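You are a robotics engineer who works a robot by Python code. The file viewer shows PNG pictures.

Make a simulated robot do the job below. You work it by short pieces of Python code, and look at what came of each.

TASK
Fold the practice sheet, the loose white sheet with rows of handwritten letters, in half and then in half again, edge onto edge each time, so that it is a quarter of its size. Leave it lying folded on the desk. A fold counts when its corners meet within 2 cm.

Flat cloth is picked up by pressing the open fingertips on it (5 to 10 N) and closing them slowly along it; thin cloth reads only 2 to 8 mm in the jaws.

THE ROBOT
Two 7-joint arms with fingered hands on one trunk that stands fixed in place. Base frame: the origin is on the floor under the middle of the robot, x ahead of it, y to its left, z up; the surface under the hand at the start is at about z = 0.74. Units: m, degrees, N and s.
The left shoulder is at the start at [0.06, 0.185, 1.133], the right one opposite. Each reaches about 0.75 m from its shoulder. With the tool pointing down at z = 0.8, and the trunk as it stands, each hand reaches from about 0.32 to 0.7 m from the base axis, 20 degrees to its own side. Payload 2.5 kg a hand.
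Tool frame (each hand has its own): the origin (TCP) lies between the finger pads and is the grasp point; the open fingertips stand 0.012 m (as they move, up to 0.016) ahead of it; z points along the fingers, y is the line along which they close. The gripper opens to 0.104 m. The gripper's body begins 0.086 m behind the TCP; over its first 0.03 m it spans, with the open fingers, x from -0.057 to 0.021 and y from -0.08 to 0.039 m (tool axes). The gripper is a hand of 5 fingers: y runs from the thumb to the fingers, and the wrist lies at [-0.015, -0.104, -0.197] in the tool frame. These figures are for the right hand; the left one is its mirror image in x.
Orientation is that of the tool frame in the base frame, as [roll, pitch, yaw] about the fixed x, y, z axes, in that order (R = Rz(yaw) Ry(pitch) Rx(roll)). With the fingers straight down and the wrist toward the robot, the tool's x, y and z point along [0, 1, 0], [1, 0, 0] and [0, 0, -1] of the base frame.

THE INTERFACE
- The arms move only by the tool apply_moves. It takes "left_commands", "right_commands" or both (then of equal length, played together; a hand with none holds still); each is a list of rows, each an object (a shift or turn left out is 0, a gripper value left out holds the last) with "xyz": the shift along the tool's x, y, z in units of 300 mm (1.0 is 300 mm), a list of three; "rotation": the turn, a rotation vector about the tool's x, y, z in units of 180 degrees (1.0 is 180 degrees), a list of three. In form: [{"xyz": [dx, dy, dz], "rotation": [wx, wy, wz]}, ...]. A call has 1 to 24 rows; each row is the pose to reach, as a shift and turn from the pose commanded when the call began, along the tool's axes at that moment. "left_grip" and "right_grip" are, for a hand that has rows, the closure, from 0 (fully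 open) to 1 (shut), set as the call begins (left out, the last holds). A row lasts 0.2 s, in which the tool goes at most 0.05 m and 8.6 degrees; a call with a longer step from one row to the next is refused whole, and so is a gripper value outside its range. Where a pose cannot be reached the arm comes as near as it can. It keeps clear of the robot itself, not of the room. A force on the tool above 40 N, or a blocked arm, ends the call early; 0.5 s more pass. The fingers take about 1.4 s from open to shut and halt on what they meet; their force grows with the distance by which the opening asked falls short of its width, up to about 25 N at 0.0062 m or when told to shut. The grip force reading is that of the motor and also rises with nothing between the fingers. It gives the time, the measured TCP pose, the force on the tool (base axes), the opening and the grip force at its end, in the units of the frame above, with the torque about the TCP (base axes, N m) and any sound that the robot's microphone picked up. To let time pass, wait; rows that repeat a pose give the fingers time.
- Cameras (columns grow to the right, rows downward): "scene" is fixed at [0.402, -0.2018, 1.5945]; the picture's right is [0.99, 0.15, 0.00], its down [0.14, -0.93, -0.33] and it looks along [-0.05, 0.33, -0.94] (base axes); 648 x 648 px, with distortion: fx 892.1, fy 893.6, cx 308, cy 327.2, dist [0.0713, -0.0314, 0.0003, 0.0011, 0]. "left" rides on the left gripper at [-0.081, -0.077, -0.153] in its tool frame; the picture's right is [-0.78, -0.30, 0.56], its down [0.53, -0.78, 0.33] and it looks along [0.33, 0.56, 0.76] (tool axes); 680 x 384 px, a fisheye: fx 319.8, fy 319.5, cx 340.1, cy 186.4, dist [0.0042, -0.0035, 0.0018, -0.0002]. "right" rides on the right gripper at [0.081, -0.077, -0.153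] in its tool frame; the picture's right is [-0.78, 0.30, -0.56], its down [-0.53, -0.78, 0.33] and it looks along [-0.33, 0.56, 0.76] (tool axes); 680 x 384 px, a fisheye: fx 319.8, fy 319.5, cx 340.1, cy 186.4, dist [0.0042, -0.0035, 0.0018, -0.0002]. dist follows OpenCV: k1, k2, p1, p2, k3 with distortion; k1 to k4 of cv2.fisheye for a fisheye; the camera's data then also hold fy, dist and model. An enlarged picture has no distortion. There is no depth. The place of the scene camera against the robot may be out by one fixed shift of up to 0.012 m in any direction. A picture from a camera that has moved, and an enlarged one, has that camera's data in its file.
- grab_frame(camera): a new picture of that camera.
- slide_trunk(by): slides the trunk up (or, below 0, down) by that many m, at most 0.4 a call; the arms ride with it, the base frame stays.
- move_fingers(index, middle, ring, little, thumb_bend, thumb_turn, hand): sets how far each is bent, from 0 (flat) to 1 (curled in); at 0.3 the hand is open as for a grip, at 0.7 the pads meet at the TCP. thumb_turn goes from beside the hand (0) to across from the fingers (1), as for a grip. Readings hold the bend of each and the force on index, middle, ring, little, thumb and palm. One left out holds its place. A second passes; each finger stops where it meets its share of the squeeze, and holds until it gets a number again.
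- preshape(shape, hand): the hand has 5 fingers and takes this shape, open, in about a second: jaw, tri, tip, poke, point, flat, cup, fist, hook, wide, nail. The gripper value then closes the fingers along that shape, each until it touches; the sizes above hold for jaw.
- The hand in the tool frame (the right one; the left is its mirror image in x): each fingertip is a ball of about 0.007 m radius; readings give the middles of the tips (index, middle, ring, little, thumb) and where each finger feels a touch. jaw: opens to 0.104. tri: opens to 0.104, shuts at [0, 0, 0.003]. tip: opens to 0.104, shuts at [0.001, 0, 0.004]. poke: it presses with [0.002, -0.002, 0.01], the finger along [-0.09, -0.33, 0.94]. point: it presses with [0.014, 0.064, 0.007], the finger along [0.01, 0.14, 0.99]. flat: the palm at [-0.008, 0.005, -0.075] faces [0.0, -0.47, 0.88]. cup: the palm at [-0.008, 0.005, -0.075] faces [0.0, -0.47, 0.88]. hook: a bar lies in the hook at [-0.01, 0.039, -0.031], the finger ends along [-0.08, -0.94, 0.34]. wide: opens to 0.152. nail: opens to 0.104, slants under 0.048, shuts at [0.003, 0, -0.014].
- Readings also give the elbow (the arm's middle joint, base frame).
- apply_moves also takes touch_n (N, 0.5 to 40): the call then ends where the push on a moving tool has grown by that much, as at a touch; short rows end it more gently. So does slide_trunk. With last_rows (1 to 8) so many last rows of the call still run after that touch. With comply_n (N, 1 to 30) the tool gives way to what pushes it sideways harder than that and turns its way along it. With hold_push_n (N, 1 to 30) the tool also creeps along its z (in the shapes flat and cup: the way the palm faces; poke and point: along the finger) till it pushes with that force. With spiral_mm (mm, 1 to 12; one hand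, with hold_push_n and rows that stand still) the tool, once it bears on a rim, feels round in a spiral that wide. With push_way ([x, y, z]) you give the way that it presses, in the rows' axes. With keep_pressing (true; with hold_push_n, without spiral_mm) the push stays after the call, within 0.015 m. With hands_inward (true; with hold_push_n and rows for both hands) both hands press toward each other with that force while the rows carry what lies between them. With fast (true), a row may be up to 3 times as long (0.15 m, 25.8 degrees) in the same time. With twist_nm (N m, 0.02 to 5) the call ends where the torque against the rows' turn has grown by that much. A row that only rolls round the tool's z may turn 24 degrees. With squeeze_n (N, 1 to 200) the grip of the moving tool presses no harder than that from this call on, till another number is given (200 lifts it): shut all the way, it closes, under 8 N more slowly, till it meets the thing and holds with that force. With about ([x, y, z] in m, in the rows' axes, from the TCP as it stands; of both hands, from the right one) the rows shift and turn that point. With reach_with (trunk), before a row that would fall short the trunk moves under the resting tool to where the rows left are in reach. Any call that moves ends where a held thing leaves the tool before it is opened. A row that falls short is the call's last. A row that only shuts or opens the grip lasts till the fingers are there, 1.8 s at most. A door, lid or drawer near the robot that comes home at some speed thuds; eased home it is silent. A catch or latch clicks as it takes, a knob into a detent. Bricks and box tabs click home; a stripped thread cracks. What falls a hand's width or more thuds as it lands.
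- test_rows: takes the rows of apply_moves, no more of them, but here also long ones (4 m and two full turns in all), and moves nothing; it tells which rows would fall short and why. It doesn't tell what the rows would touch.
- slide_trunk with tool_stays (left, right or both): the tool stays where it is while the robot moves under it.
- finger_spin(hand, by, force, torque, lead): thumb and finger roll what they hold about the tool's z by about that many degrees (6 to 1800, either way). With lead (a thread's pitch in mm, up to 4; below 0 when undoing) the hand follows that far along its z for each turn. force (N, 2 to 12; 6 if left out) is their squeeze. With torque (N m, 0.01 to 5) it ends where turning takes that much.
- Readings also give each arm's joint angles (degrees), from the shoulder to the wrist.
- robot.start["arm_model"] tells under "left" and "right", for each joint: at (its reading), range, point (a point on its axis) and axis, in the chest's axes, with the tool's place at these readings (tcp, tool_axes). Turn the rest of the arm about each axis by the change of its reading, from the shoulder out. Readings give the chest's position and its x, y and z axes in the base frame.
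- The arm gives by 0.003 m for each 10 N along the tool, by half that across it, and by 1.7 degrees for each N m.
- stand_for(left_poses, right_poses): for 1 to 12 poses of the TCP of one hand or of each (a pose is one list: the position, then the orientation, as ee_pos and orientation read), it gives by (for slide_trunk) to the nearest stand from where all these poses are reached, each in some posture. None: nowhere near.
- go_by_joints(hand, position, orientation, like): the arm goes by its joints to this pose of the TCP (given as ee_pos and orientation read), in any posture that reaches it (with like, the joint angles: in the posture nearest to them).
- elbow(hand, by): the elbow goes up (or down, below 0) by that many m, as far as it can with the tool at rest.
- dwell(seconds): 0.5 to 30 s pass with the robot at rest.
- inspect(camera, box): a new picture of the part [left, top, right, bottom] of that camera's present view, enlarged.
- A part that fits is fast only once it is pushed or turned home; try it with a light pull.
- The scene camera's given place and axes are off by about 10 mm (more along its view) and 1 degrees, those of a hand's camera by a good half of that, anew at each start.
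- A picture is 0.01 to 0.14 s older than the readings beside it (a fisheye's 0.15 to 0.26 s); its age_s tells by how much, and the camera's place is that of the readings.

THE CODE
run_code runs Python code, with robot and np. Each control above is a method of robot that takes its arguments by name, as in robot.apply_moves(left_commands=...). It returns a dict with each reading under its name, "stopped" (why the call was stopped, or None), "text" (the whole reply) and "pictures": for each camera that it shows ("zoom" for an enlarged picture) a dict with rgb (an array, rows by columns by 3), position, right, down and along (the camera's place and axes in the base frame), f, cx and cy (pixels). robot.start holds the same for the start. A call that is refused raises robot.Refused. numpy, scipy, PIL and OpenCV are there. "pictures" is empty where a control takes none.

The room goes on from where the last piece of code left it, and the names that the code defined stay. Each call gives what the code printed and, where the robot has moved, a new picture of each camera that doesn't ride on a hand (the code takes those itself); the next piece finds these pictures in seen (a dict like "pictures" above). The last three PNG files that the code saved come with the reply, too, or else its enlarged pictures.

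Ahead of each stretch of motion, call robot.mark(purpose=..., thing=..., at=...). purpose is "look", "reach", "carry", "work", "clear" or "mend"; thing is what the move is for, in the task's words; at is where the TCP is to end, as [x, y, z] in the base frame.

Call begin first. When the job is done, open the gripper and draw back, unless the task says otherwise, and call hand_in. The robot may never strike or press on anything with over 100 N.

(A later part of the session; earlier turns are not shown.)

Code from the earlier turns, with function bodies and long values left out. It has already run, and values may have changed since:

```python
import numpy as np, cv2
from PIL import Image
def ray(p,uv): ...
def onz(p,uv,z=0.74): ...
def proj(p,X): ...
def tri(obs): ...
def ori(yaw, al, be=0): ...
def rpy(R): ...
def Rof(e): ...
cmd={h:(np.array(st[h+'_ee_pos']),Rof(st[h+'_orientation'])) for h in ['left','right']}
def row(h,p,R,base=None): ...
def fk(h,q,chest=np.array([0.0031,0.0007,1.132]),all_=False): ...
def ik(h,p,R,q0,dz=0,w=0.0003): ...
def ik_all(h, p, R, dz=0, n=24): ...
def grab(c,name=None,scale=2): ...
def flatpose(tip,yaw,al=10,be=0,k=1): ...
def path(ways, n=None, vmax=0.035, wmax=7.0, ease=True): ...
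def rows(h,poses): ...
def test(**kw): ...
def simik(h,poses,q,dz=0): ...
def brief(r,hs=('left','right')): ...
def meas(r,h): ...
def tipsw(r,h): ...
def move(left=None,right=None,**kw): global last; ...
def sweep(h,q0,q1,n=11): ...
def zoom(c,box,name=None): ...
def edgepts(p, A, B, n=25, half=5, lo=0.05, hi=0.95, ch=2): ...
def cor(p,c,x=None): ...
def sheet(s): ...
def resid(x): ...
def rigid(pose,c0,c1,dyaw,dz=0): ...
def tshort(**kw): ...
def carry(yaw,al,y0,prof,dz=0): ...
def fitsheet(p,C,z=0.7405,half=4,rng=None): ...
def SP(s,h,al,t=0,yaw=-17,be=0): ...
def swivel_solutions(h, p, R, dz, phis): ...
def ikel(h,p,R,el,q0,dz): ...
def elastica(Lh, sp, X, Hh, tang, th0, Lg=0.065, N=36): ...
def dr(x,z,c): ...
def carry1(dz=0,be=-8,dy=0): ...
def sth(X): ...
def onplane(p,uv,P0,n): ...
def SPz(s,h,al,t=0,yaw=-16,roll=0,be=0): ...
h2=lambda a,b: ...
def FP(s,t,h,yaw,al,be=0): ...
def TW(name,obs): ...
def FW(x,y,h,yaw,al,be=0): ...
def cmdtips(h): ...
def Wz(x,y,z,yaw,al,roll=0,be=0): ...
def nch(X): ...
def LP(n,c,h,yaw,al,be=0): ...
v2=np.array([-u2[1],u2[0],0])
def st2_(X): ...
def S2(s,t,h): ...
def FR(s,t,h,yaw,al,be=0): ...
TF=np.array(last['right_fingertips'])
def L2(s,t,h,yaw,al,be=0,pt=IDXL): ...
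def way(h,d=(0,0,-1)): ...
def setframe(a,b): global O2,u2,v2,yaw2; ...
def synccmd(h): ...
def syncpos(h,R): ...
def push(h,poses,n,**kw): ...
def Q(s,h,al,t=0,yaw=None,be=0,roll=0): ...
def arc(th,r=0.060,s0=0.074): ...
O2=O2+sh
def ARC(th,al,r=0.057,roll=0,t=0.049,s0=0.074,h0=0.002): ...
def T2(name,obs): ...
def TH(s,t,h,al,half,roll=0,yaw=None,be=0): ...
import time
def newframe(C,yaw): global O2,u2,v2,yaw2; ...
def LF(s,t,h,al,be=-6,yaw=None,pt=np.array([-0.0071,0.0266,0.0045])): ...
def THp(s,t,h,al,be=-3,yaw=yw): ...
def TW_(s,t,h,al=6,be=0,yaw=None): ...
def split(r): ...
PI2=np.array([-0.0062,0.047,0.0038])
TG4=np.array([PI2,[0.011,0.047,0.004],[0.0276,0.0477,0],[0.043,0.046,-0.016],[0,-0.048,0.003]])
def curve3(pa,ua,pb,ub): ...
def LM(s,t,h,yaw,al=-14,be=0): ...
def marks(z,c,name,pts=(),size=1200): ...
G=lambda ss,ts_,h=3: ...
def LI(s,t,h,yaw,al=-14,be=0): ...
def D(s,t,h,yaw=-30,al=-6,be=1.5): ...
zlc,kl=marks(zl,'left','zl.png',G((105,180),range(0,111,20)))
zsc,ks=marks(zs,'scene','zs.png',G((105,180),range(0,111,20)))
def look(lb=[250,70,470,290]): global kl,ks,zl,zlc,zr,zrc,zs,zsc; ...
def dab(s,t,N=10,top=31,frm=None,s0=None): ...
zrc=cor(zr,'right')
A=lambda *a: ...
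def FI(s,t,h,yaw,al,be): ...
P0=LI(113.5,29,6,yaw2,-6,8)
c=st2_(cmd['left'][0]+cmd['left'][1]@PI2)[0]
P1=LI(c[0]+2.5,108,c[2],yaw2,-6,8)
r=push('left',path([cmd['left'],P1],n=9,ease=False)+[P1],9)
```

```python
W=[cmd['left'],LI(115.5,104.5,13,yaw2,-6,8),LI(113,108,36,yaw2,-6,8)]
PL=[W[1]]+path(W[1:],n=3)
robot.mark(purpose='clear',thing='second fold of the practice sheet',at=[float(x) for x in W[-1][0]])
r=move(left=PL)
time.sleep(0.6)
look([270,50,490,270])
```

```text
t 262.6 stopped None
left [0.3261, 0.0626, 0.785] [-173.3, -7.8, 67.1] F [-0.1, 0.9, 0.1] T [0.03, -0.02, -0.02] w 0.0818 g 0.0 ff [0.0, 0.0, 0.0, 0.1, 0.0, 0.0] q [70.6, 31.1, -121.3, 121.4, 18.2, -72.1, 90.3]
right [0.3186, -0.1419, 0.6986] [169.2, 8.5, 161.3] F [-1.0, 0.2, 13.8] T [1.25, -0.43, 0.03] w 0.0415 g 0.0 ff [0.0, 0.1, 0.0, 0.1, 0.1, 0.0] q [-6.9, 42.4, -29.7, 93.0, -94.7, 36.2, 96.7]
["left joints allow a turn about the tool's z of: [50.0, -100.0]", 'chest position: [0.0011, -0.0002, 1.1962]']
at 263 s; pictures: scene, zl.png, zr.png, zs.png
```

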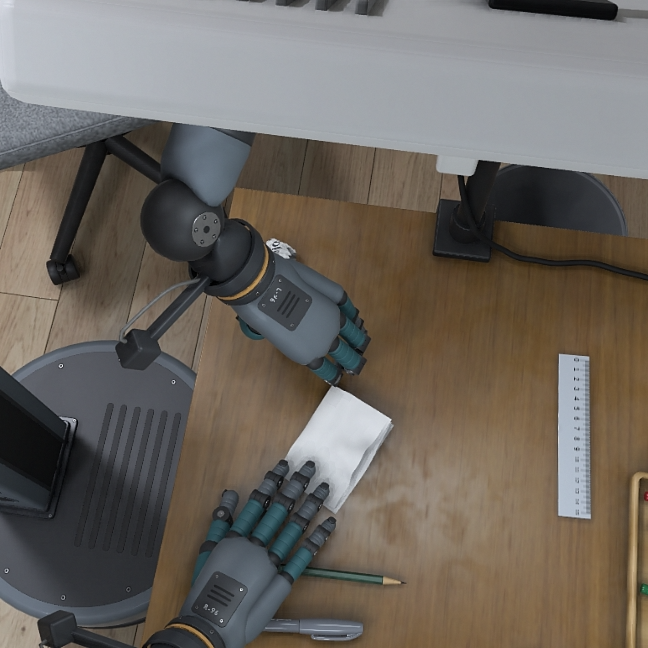

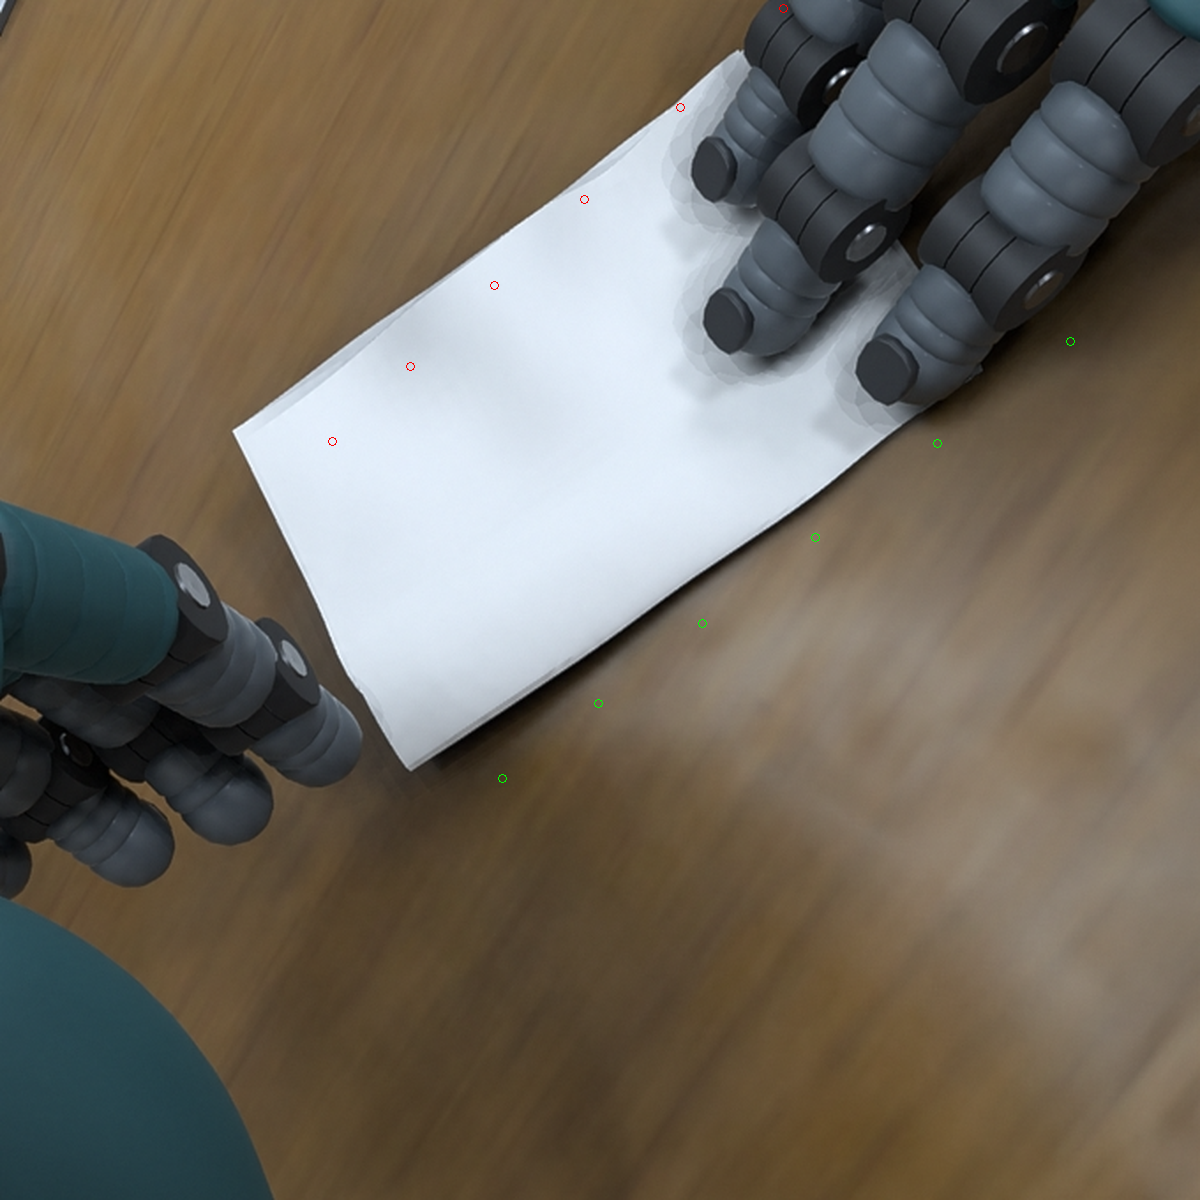

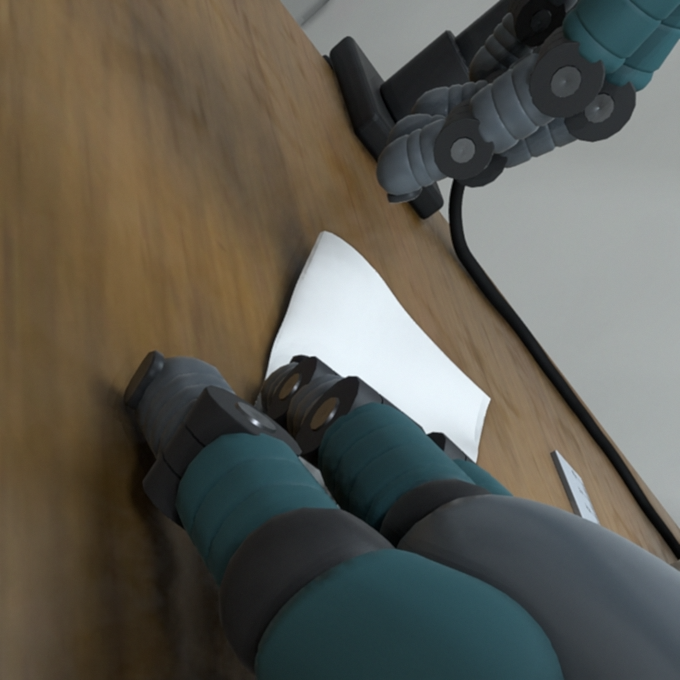

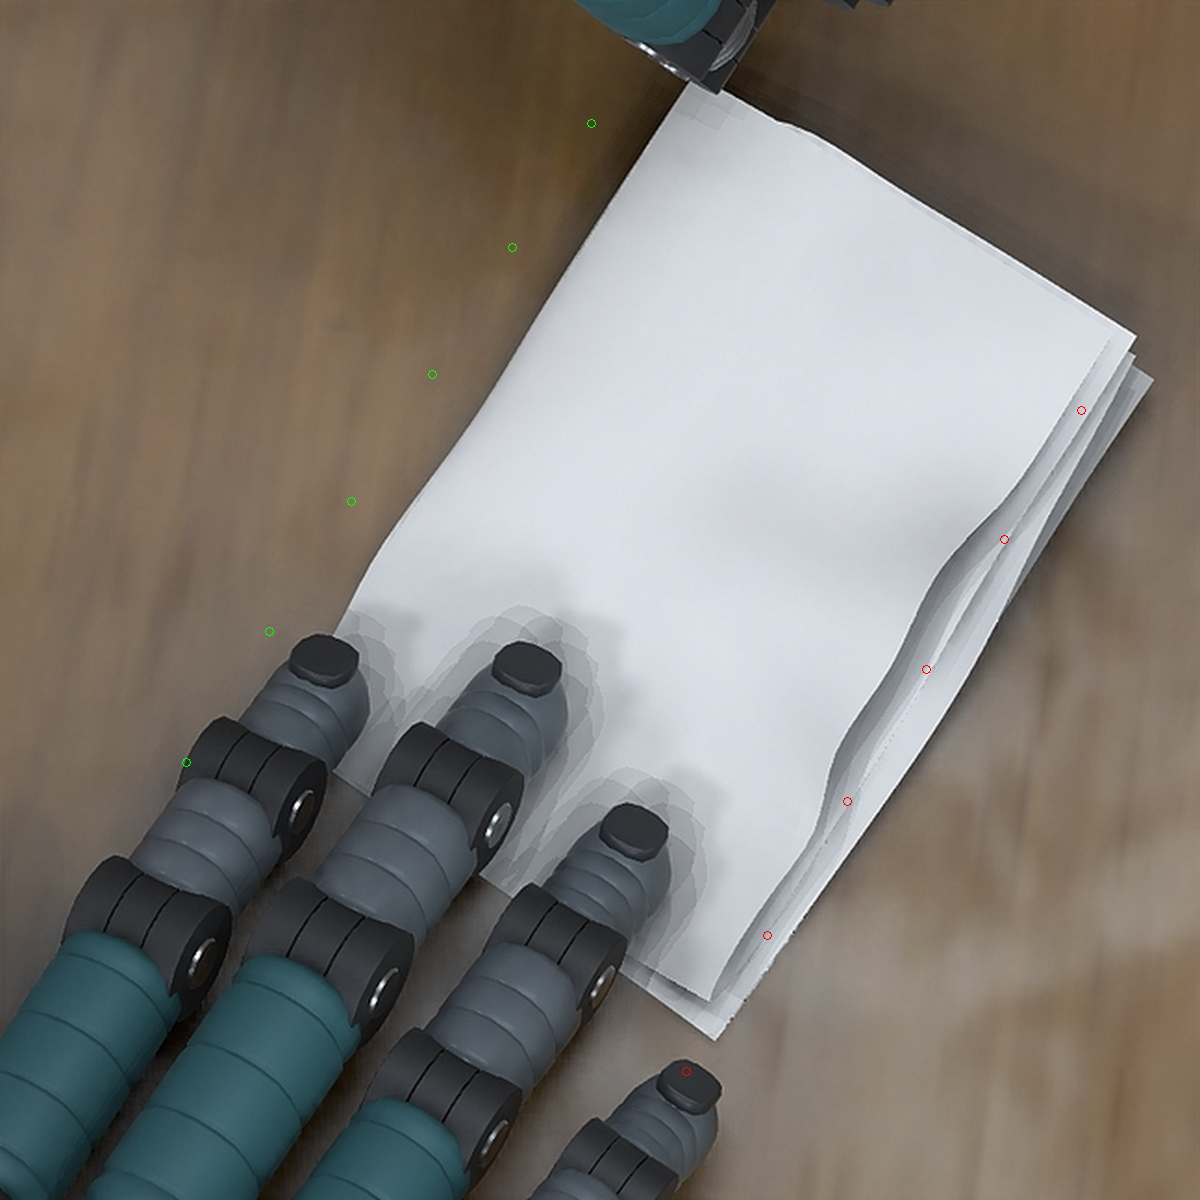

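```python
T2('L3',[(zsc,A(1137,336)/ks),(zrc,(491,399)),(zlc,A(233,431)/kl)])
Rr=ori(72,8,-8);syncpos('right',Rr);print(st2_(cmd['right'][0]+Rr@TF[0]))
W=[FI(114.5,12.5,10,72,8,-8),FI(113,11.5,26,72,8,-8),FI(110,4,42,72,8,-7),FI(112,-22,44,72,9,-6)]
PR=[W[0]]+path(W,n=6);print(tshort(right=PR))
robot.mark(purpose='clear',thing='practice sheet',at=[float(x) for x in W[-1][0]])
r=move(right=PR)
if r['stopped']:
    syncpos('right',Rr);r=move(right=path([cmd['right']]+W[2:],n=5))
time.sleep(0.8)
print(st2_(tipsw(r,'right')))
look([270,50,490,270])
```

```text
L3 [182.8 108.2  19.5] [0.5 0.5 0.3]
[[113.8   6.8 -14.5]]
every row is in reach
t 263.6 stopped stopped in row 4 (right hand): the held thing left the tool; the commanded pose is now the measured one
left [0.3262, 0.0624, 0.7847] [-173.2, -7.9, 67.0] F [-1.3, 0.0, -0.5] T [0.0, -0.02, 0.0] w 0.0818 g 0.1 ff [0.0, 0.0, 0.0, 0.1, 0.0, 0.1] q [70.5, 31.1, -121.3, 121.6, 18.1, -72.3, 90.3]
right [0.3175, -0.1407, 0.7224] [171.9, 8.3, 162.0] F [-0.2, 0.7, -0.3] T [0.0, 0.02, 0.0] w 0.039 g 0.0 ff [0.0, 0.1, 0.0, 0.1, 0.0, 0.0] q [-6.9, 45.9, -30.1, 101.4, -104.6, 37.8, 110.7]
["right joints allow a turn about the tool's z of: [60.0, -250.0]", 'chest position: [0.0038, -0.0005, 1.1952]', 'stopped in row 4 (right hand): the held thing left the tool; the commanded pose is now the measured one']
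t 265.2 stopped None
left [0.326, 0.0622, 0.7845] [-173.2, -7.9, 67.0] F [-0.4, 0.3, 0.5] T [-0.03, 0.01, 0.0] w 0.0818 g 0.1 ff [0.0, 0.1, 0.0, 0.0, 0.0, 0.0] q [70.5, 31.1, -121.3, 121.5, 18.1, -72.3, 90.3]
right [0.3043, -0.1724, 0.7457] [170.8, 6.4, 162.0] F [0.2, 0.5, 0.4] T [-0.03, 0.01, 0.0] w 0.039 g 0.0 ff [0.1, 0.0, 0.1, 0.0, 0.1, 0.0] q [-12.2, 53.3, -24.6, 104.9, -93.3, 38.4, 105.5]
["right joints allow a turn about the tool's z of: [70.0, -240.0]", 'chest position: [0.0035, -0.0008, 1.1952]']
[[113.2 -22.3  44.6]
 [135.8 -10.   44.6]
 [158.3 -15.8  49. ]
 [181.  -39.9  61.2]
 [ 87.8 -66.9  57. ]]
at 265 s; pictures: scene, zl.png, zr.png, zs.png
```

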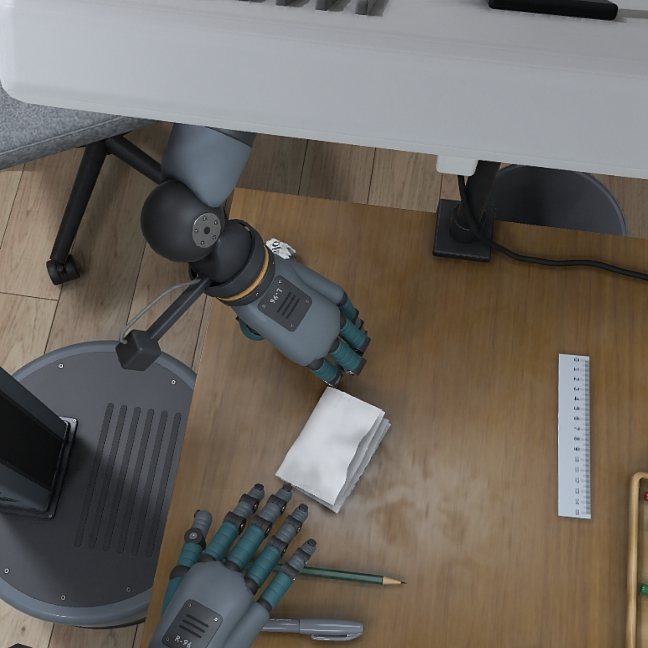

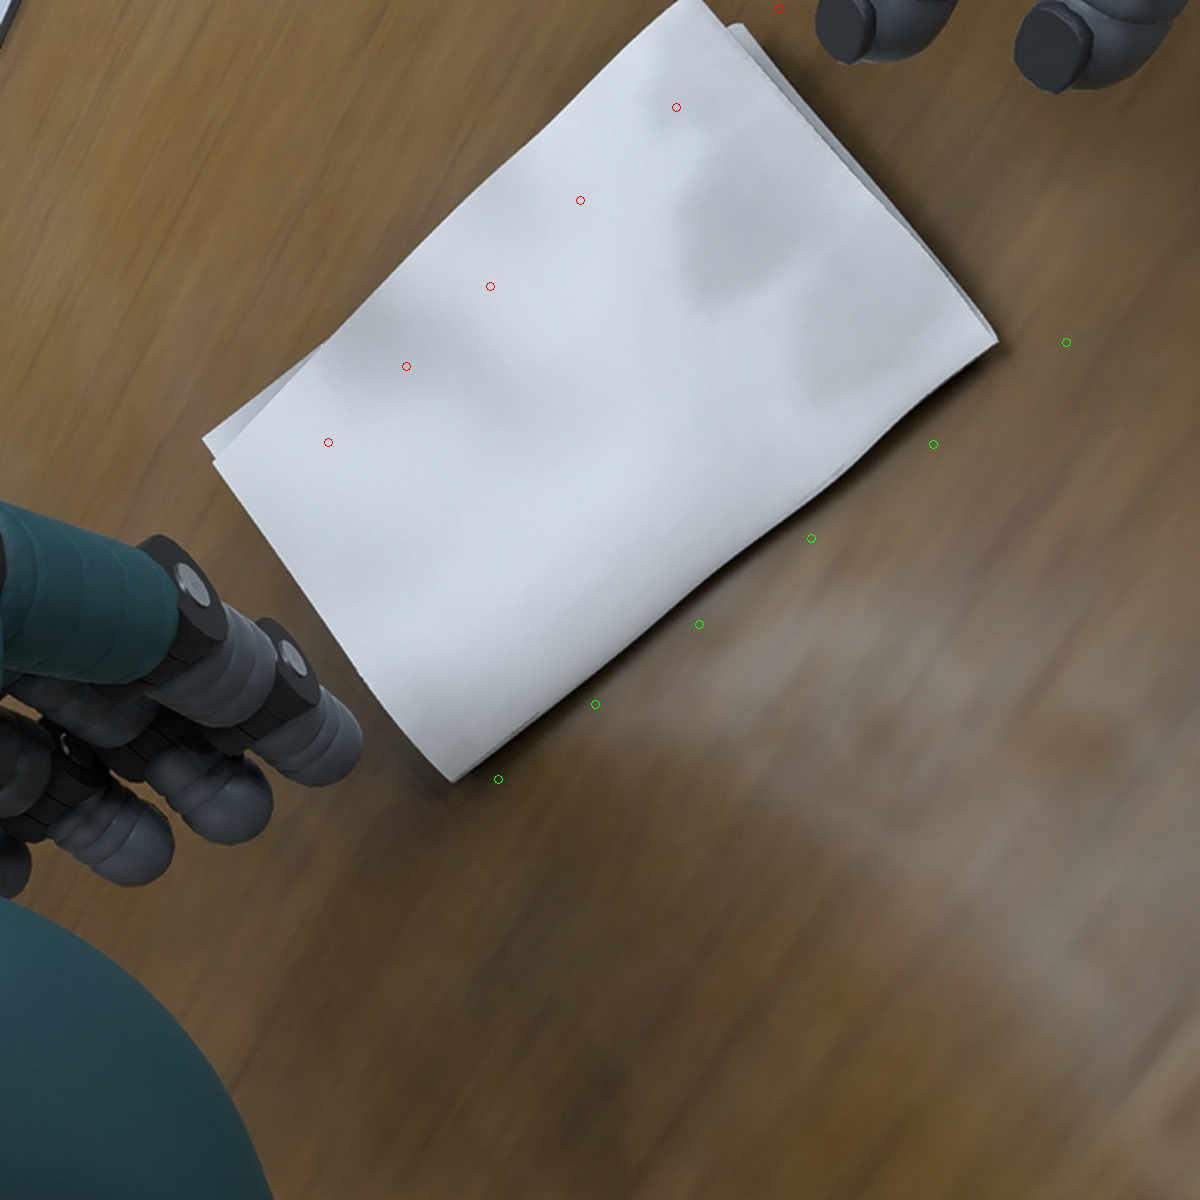

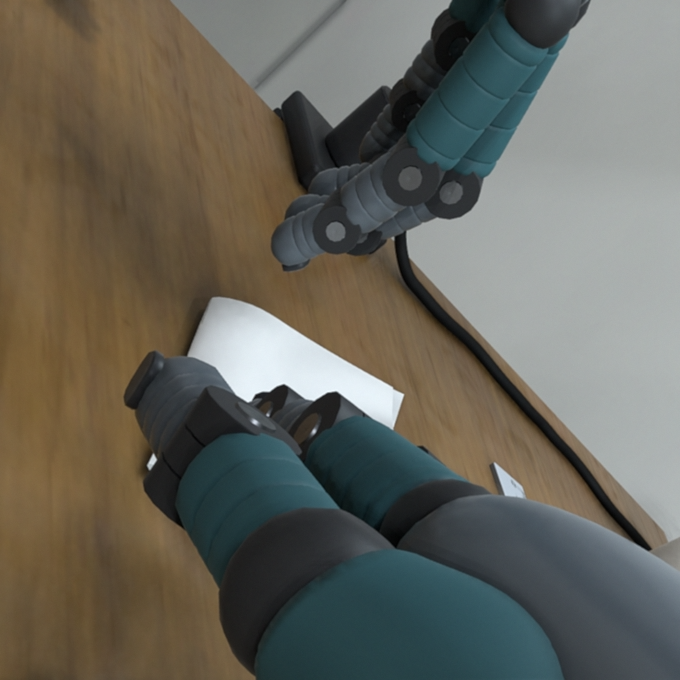

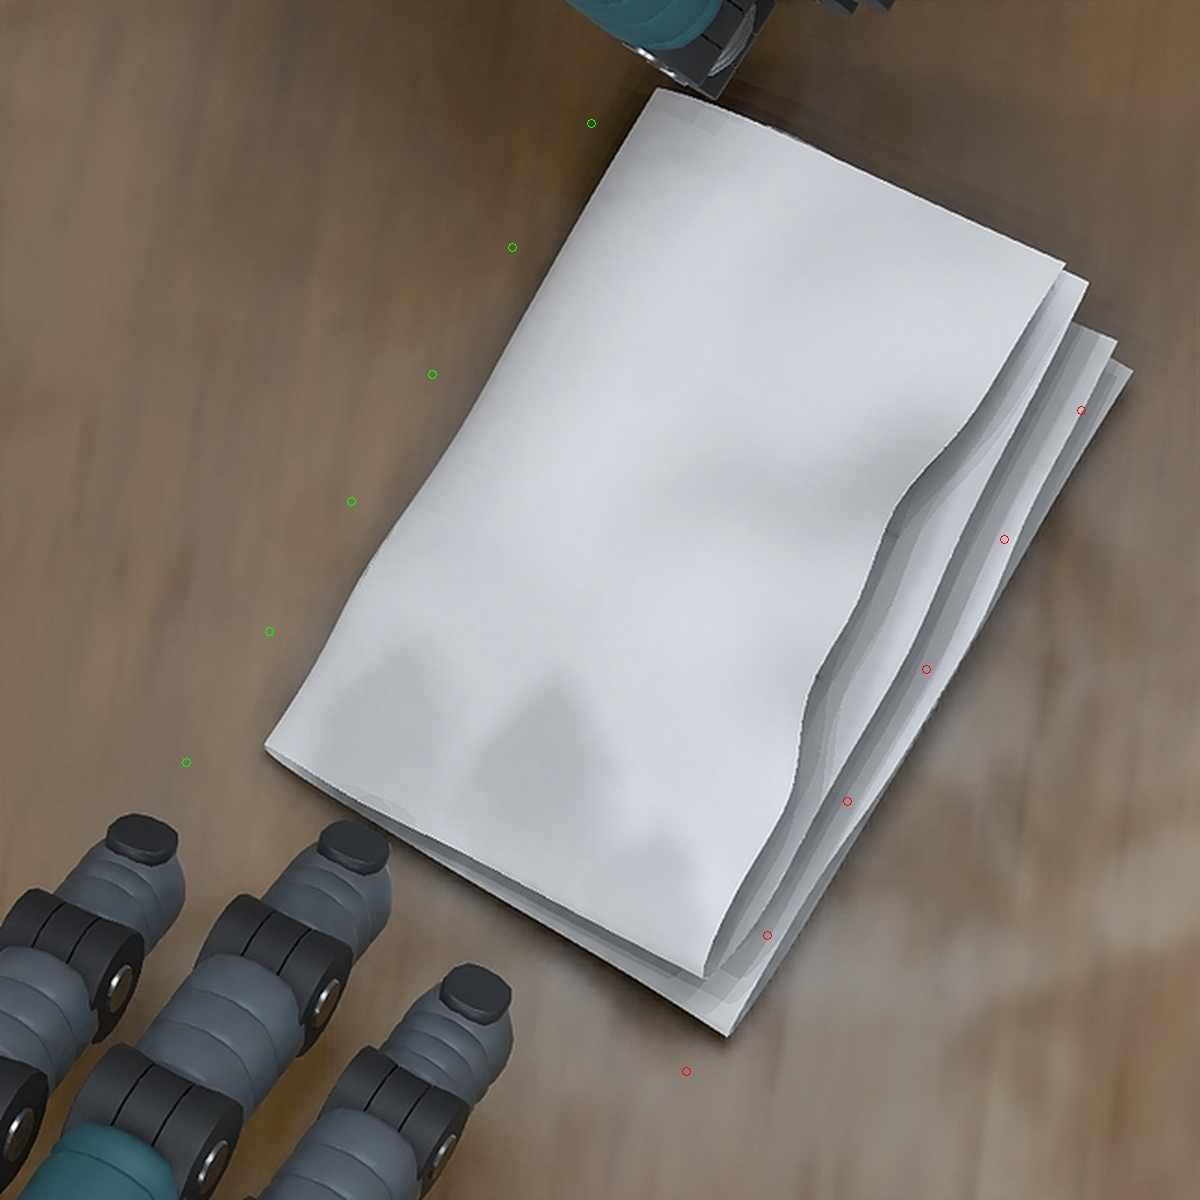

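```python
T2('L4',[(zsc,A(1065,263)/ks),(zrc,(393,387)),(zlc,A(213,462)/kl)])
T2('L3',[(zsc,A(1089,283)/ks),(zrc,(405,394)),(zlc,A(202,438)/kl)])
HL=T2('HL',[(zsc,A(658,88)/ks),(zrc,(213,298)),(zlc,A(453,782)/kl)])
H=T2('HR',[(zsc,A(265,747)/ks),(zlc,A(999,341)/kl)])
C=T2('BR',[(zsc,A(728,1037)/ks),(zlc,A(740,23)/kl)])
print(st2_(onz(zsc,A((1133,371),(1117,342))/ks,0.7392+0.002)))
print('L4 left edge',curve3(zlc,A((213,462),(260,530),(310,605),(360,675),(405,730),(453,782))/kl,zrc,A((393,387),(350,360),(300,332),(260,310),(235,300),(213,298))))
z4=zoom('left',[360,20,470,130]);z4c,k4=marks(z4,'left','zl.png')
z3=zoom('right',[350,60,450,160],'zr.png')
```

```text
L4 [170.5 108.1  31.3] [0.5 0.8 1.1]
L3 [174.5 107.1  33.2] [0.4 0.9 1.1]
HL [110.2 107.7   4.6] [0.6 1.1 1.4]
HR [112.2   6.5   1.6] [0.7 0.7]
BR [182.4   5.8   4.3] [0.4 0.4]
[[183.  108.3   2. ]
 [179.3 110.6   2. ]]
L4 left edge [[168.8 107.   31.8   0.1]
 [155.  106.7  27.3   0.1]
 [141.2 107.3  21.7   0. ]
 [128.  107.2  16.6   0.1]
 [117.5 106.6  11.8   0.1]
 [109.7 106.6   5.2   2.2]]
at 265 s; pictures: zl.png, zr.png
```

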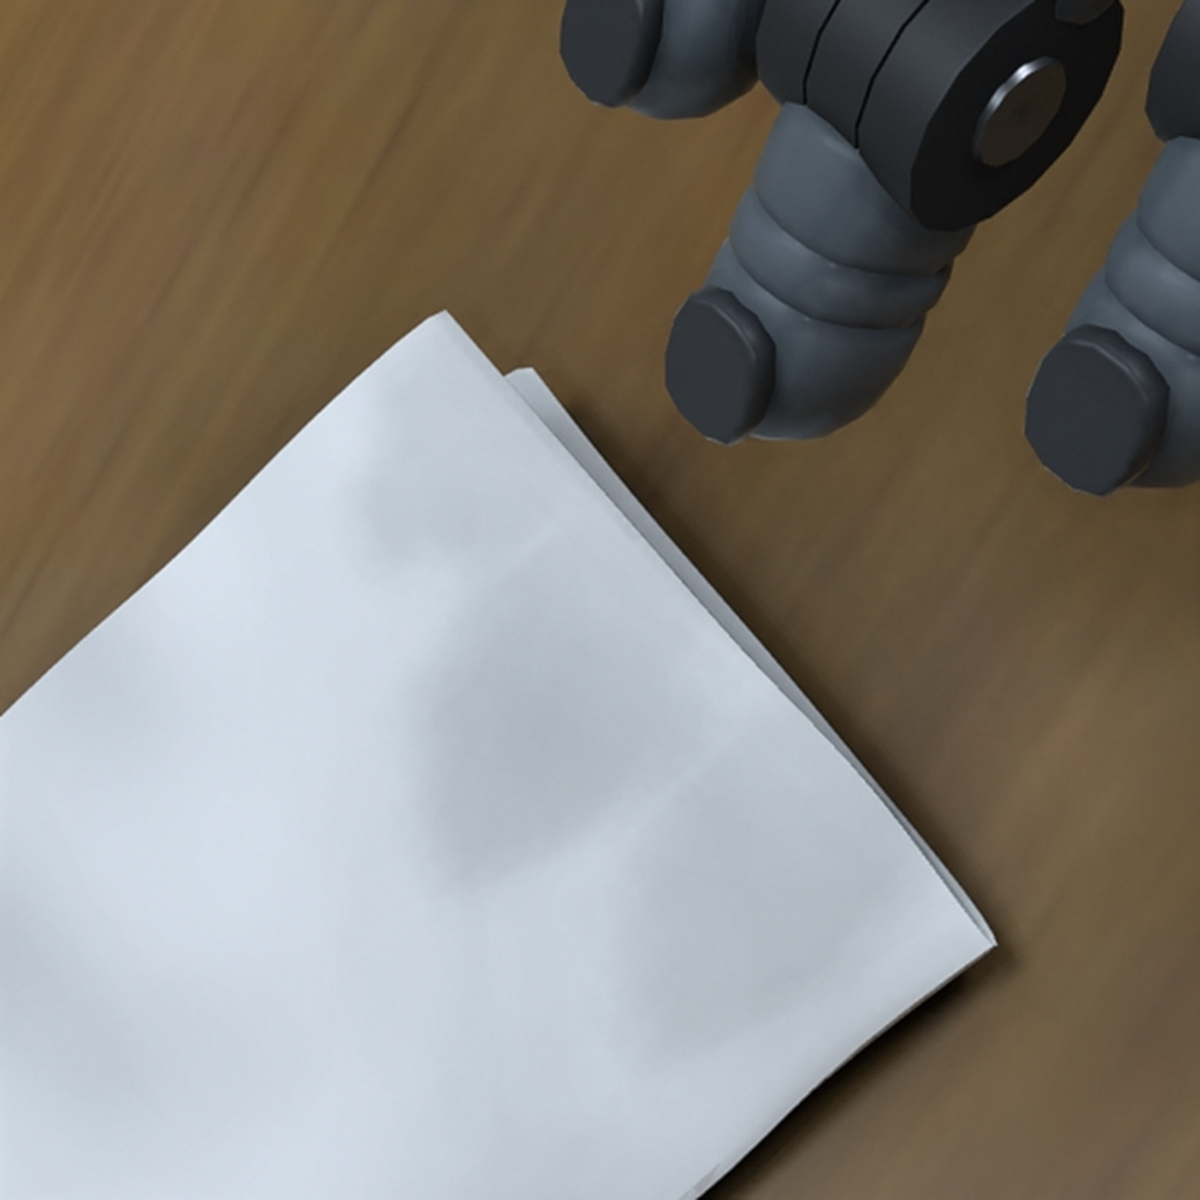

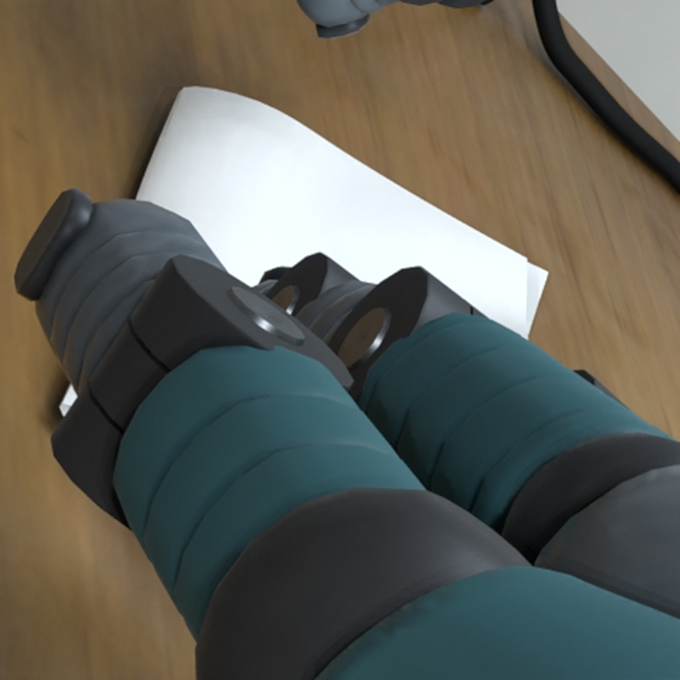

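```python
T2('TR',[(zsc,A(707,977)/ks),(z4c,A(445,311)/k4)])
for (s,t,h,yw_,al,be) in [(100,160,55,-60,0,-12),(105,165,55,-55,5,-10),(110,170,50,-60,8,-8)]:
    P=LI(s,t,h,yw_,al,be);cam=P[0]+P[1]@[-0.081,-0.077,-0.153];d=st2_(cam)[0]-[118,108,8]
    rr=robot.test_rows(left_commands=rows('left',path([cmd['left'],P],n=8)))
    print(rr['text'].split('\n')[0],'cam',cam,'ang',np.degrees(np.arcsin(d[1]/np.linalg.norm(d))),'wrist',P[0]+P[1]@[0.015,-0.104,-0.197],'tips',(P[0]+TG4@P[1].T)[[0,3,4]].tolist())
    v=P[1].T@(S2(0.118,0.108,0.008)-cam);v/=np.linalg.norm(v);print(v@[-0.78,-0.30,0.56],v@[0.53,-0.78,0.33],v@[0.33,0.56,0.76])
```

```text
TR [177.5   8.2  21.4] [0.7 0.7]
every row is in reach cam [0.2771 0.1797 0.9631] ang 20.216486514494033 wrist [0.3529 0.2546 0.9862] tips [[0.37425967597585086, 0.0925924778497377, 0.7942], [0.41900215374209626, 0.1195792599706696, 0.8033380673062956], [0.3321557455801393, 0.17798031344786125, 0.793693465597517]]
0.08501704919764021 -0.12524504874610376 0.9898507538304487
every row is in reach cam [0.2624 0.1799 0.9504] ang 19.308721999109743 wrist [0.3282 0.2634 0.9746] tips [[0.380799260492533, 0.0952820566920793, 0.7942], [0.42172137510320984, 0.12725882981186346, 0.8049956711989797], [0.3304140508013086, 0.17561934248929872, 0.7857542226463614]]
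0.14178242032001376 -0.11951918315821294 0.9840256498788176
every row is in reach cam [0.2675 0.1958 0.9363] ang 23.392582139553507 wrist [0.3382 0.2745 0.9623] tips [[0.3873388450092151, 0.09797163553442091, 0.7892], [0.4300061290871575, 0.12693099099573552, 0.8016313555446456], [0.3440644824875874, 0.18174472513822384, 0.7760288570511155]]
0.15292789157702327 -0.13733036519641942 0.9802128534454918
at 265 s; pictures: scene
```

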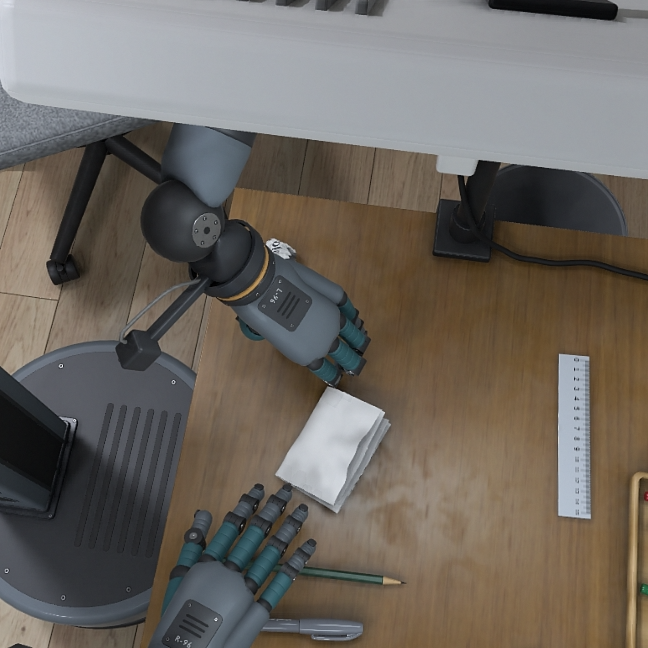

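```python
P=LI(112,172,62,-60,7,-8)
PL=path([cmd['left'],LI(116,135,62,-38,-4,2),P],n=8)
print(tshort(left=PL),[np.round(p+R@TG4[4],3).tolist() for p,R in PL])
robot.mark(purpose='look',thing='second fold of the practice sheet',at=[float(x) for x in P[0]])
r=move(left=PL)
time.sleep(0.5)
pl=grab('left','l.png');u=proj(cor(pl,'left'),S2(0.145,0.108,0.015))[0];print(u)
z4=zoom('left',[u[0]-55,u[1]-55,u[0]+55,u[1]+55]);z4c,k4=marks(z4,'left','zl.png',size=1300)
u=proj(cor(pl,'left'),S2(0.122,0.108,0.008))[0]
z5=zoom('left',[u[0]-26,u[1]-26,u[0]+26,u[1]+26]);z5c,k5=marks(z5,'left','zl2.png',size=1000)
```

```text
every row is in reach [[0.288, 0.092, 0.795], [0.296, 0.107, 0.804], [0.306, 0.122, 0.809], [0.316, 0.138, 0.808], [0.325, 0.152, 0.805], [0.334, 0.165, 0.801], [0.341, 0.175, 0.796], [0.347, 0.183, 0.79]]
t 267.7 stopped None
left [0.3731, 0.142, 0.7988] [173.4, 8.4, 29.7] F [0.6, -0.6, -0.8] T [-0.02, 0.0, 0.05] w 0.0818 g 0.1 ff [0.0, 0.1, 0.1, 0.1, 0.0, 0.0] q [93.0, 49.3, -147.1, 100.2, 27.6, 12.1, 53.1]
right [0.303, -0.1706, 0.7454] [170.9, 6.4, 162.0] F [-0.5, 1.2, -0.7] T [-0.02, -0.01, 0.0] w 0.039 g 0.0 ff [0.1, 0.0, 0.0, 0.1, 0.1, 0.0] q [-12.2, 53.2, -24.6, 104.9, -93.5, 38.5, 105.7]
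["left joints allow a turn about the tool's z of: [290.0, -180.0]", 'chest position: [0.0037, 0.001, 1.1969]']
[367.3957 142.4223]
at 268 s; pictures: scene, l.png, zl.png, zl2.png
```

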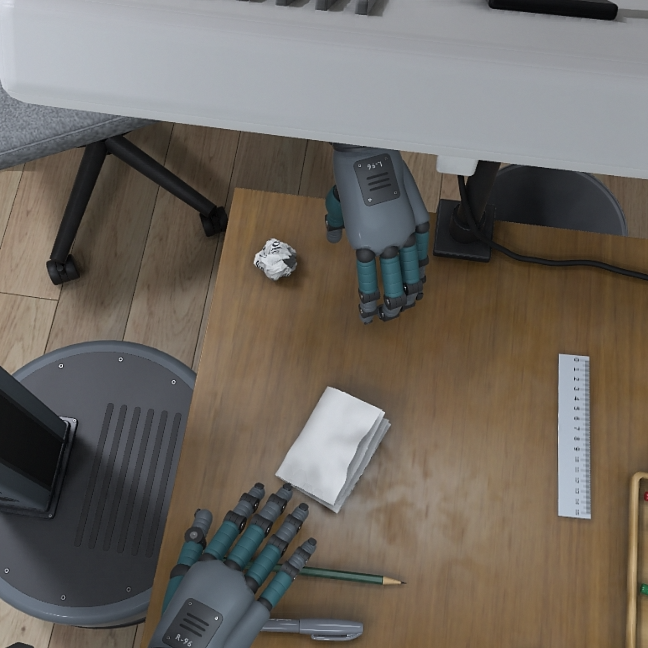

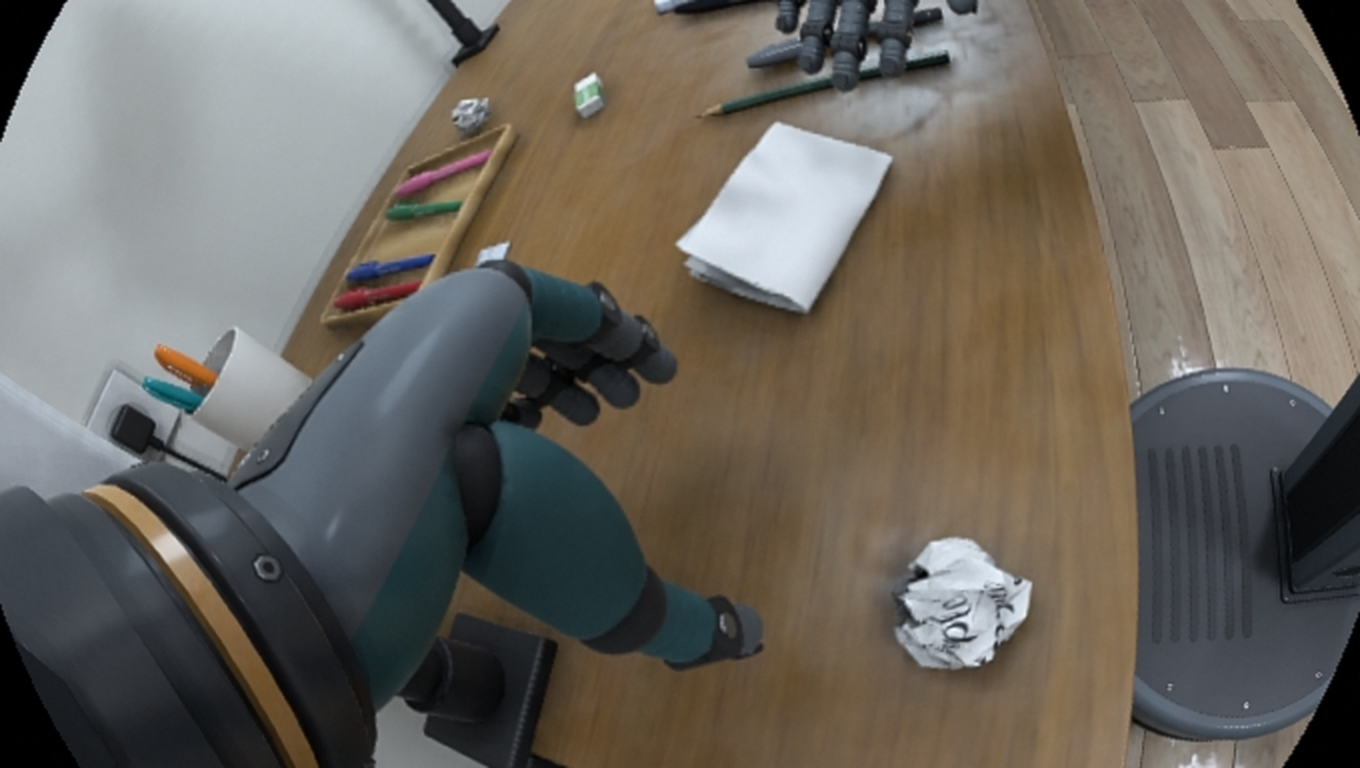

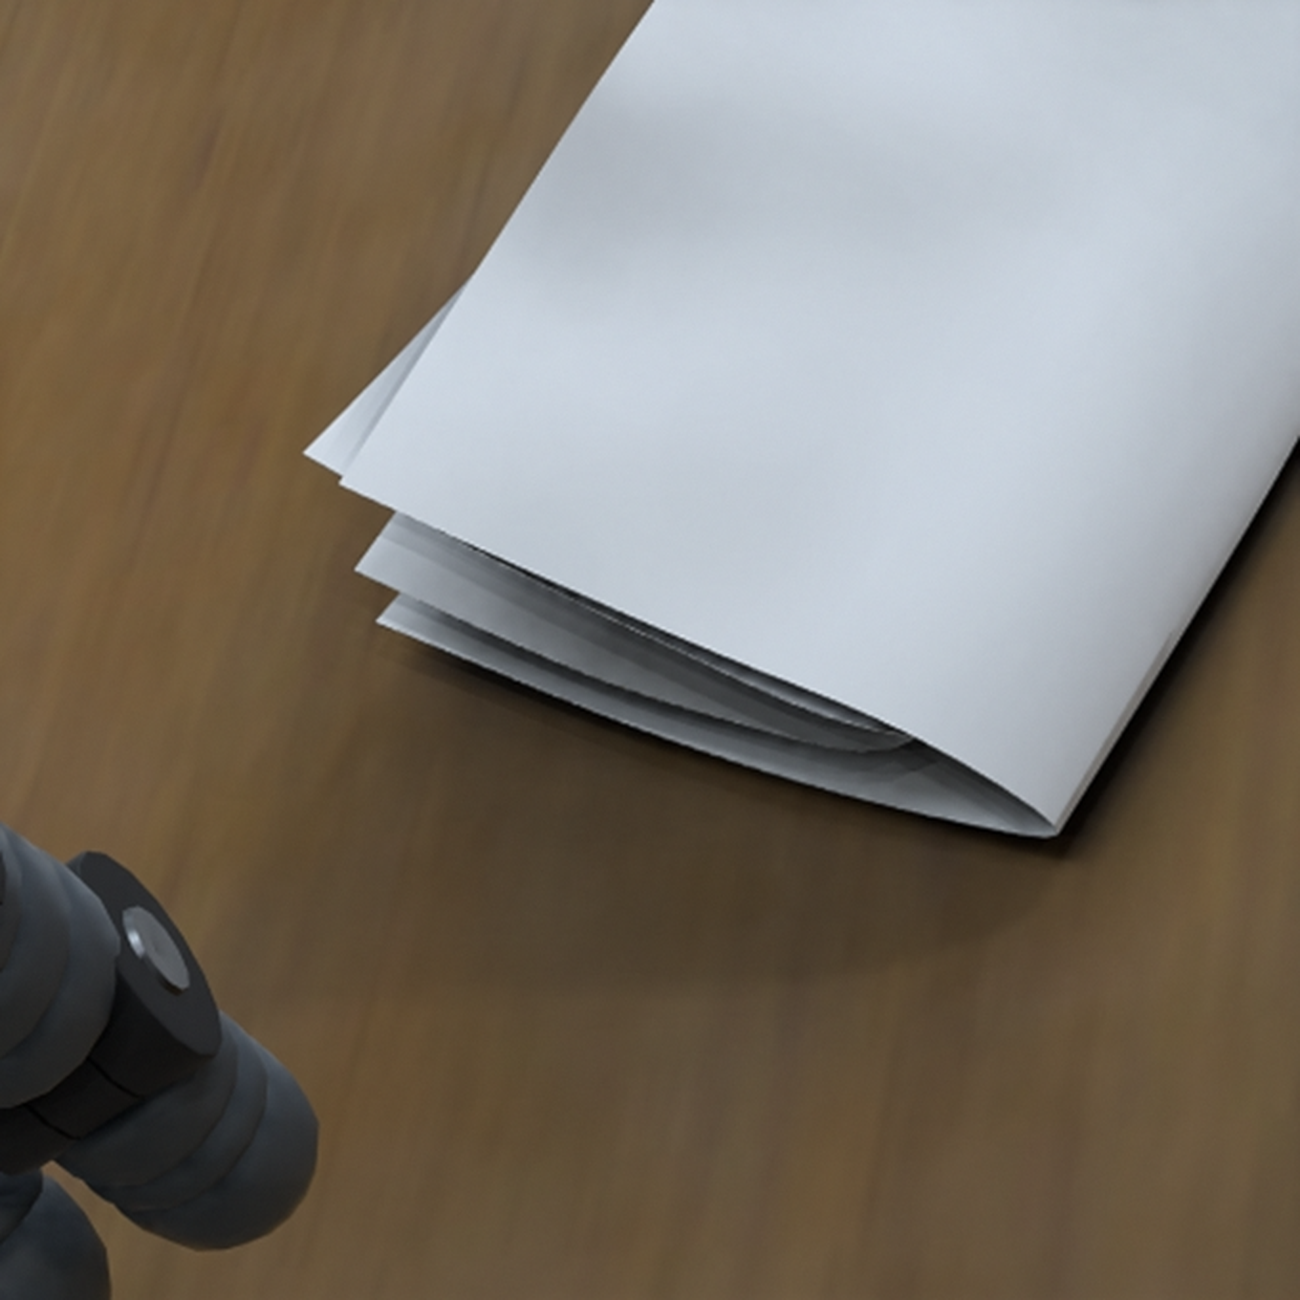

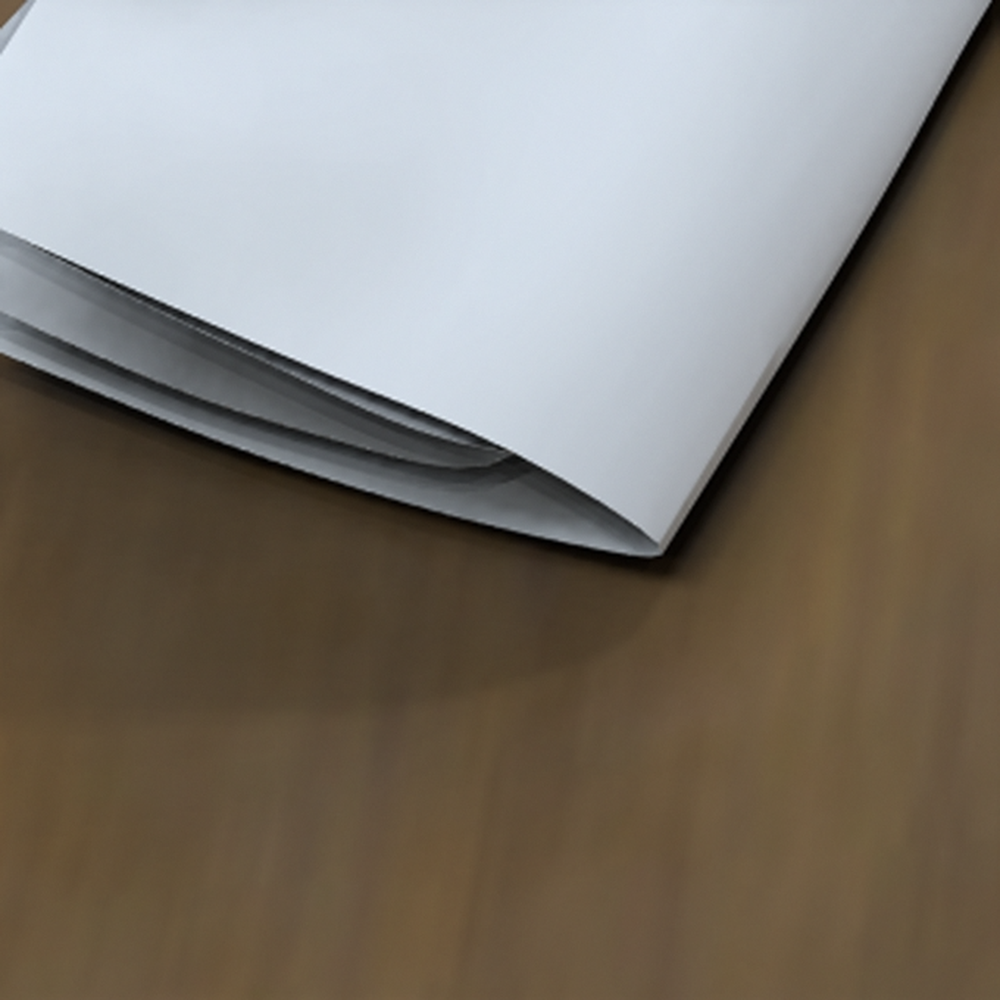

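```python
def ont(p,uv,t):
    d=ray(p,np.array(uv,float));o=np.array(p['position']);k=((O2+v2*t/1e3-o)@v2)/(d@v2);return st2_(o+k[:,None]*d)
zs=zoom('scene',[240,375,400,535]);zsc,ks=marks(zs,'scene','zs0.png')
for n,a,b in [('L1',(1133,371),(376,623)),('L2',(1117,342),(355,570)),('L3',(1089,283),(303,453)),('L4',(1065,263),(339,484)),('HL',(658,88),(1057,830))]:
    T2(n,[(zsc,A(*a)/ks),(z4c,A(*b)/k4)])
print('L1',ont(z4c,A((376,623),(500,675),(650,735),(800,785),(950,820),(1050,837))/k4,108).tolist())
print('L2',ont(z4c,A((355,570),(480,630),(600,682),(750,725),(860,750),(890,748),(915,738))/k4,108).tolist())
print('L3',ont(z4c,A((470,548),(600,605),(700,658),(800,705),(870,728),(905,736))/k4,108).tolist())
print('L4',ont(z4c,A((339,484),(500,557),(700,645),(850,707),(915,737),(990,782),(1057,826))/k4,108).tolist())
u=proj(cor(pl,'left'),S2(0.122,0.108,0.010))[0]
z5=zoom('left',[u[0]-14,u[1]-14,u[0]+14,u[1]+14]);a=z5['rgb'].astype(float);a=255*(a/255)**0.6
Image.fromarray(a.astype(np.uint8)).resize((1000,1000),Image.BICUBIC).save('zl2.png')
z2=zoom('scene',[322,378,366,422]);marks(z2,'scene','zs.png',size=1000);
```

```text
L1 [182.6 105.9   7.4] [1.3 1.3]
L2 [179.6 106.   16.1] [1.3 1.3]
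L3 [174.  106.3  33.8] [1.2 1.2]
L4 [170.  107.4  32.2] [1.2 1.2]
HL [109.6 107.1   5.6] [1.3 1.3]
L1 [[175.8, 108.0, 13.1], [163.1, 108.0, 9.8], [148.0, 108.0, 6.4], [132.9, 108.0, 4.8], [117.5, 108.0, 5.9], [107.5, 108.0, 7.5]]
L2 [[173.1, 108.0, 21.3], [161.4, 108.0, 16.6], [149.9, 108.0, 13.1], [134.4, 108.0, 12.6], [123.1, 108.0, 13.3], [119.5, 108.0, 14.8], [116.1, 108.0, 17.3]]
L3 [[155.0, 108.0, 29.4], [143.3, 108.0, 25.5], [135.3, 108.0, 21.2], [126.9, 108.0, 17.9], [120.5, 108.0, 17.1], [117.1, 108.0, 17.3]]
L4 [[166.6, 108.0, 34.5], [151.9, 108.0, 29.1], [134.3, 108.0, 23.2], [121.3, 108.0, 19.5], [116.1, 108.0, 17.5], [110.7, 108.0, 13.6], [106.2, 108.0, 9.6]]
at 268 s; pictures: zs0.png, zl2.png, zs.png
```

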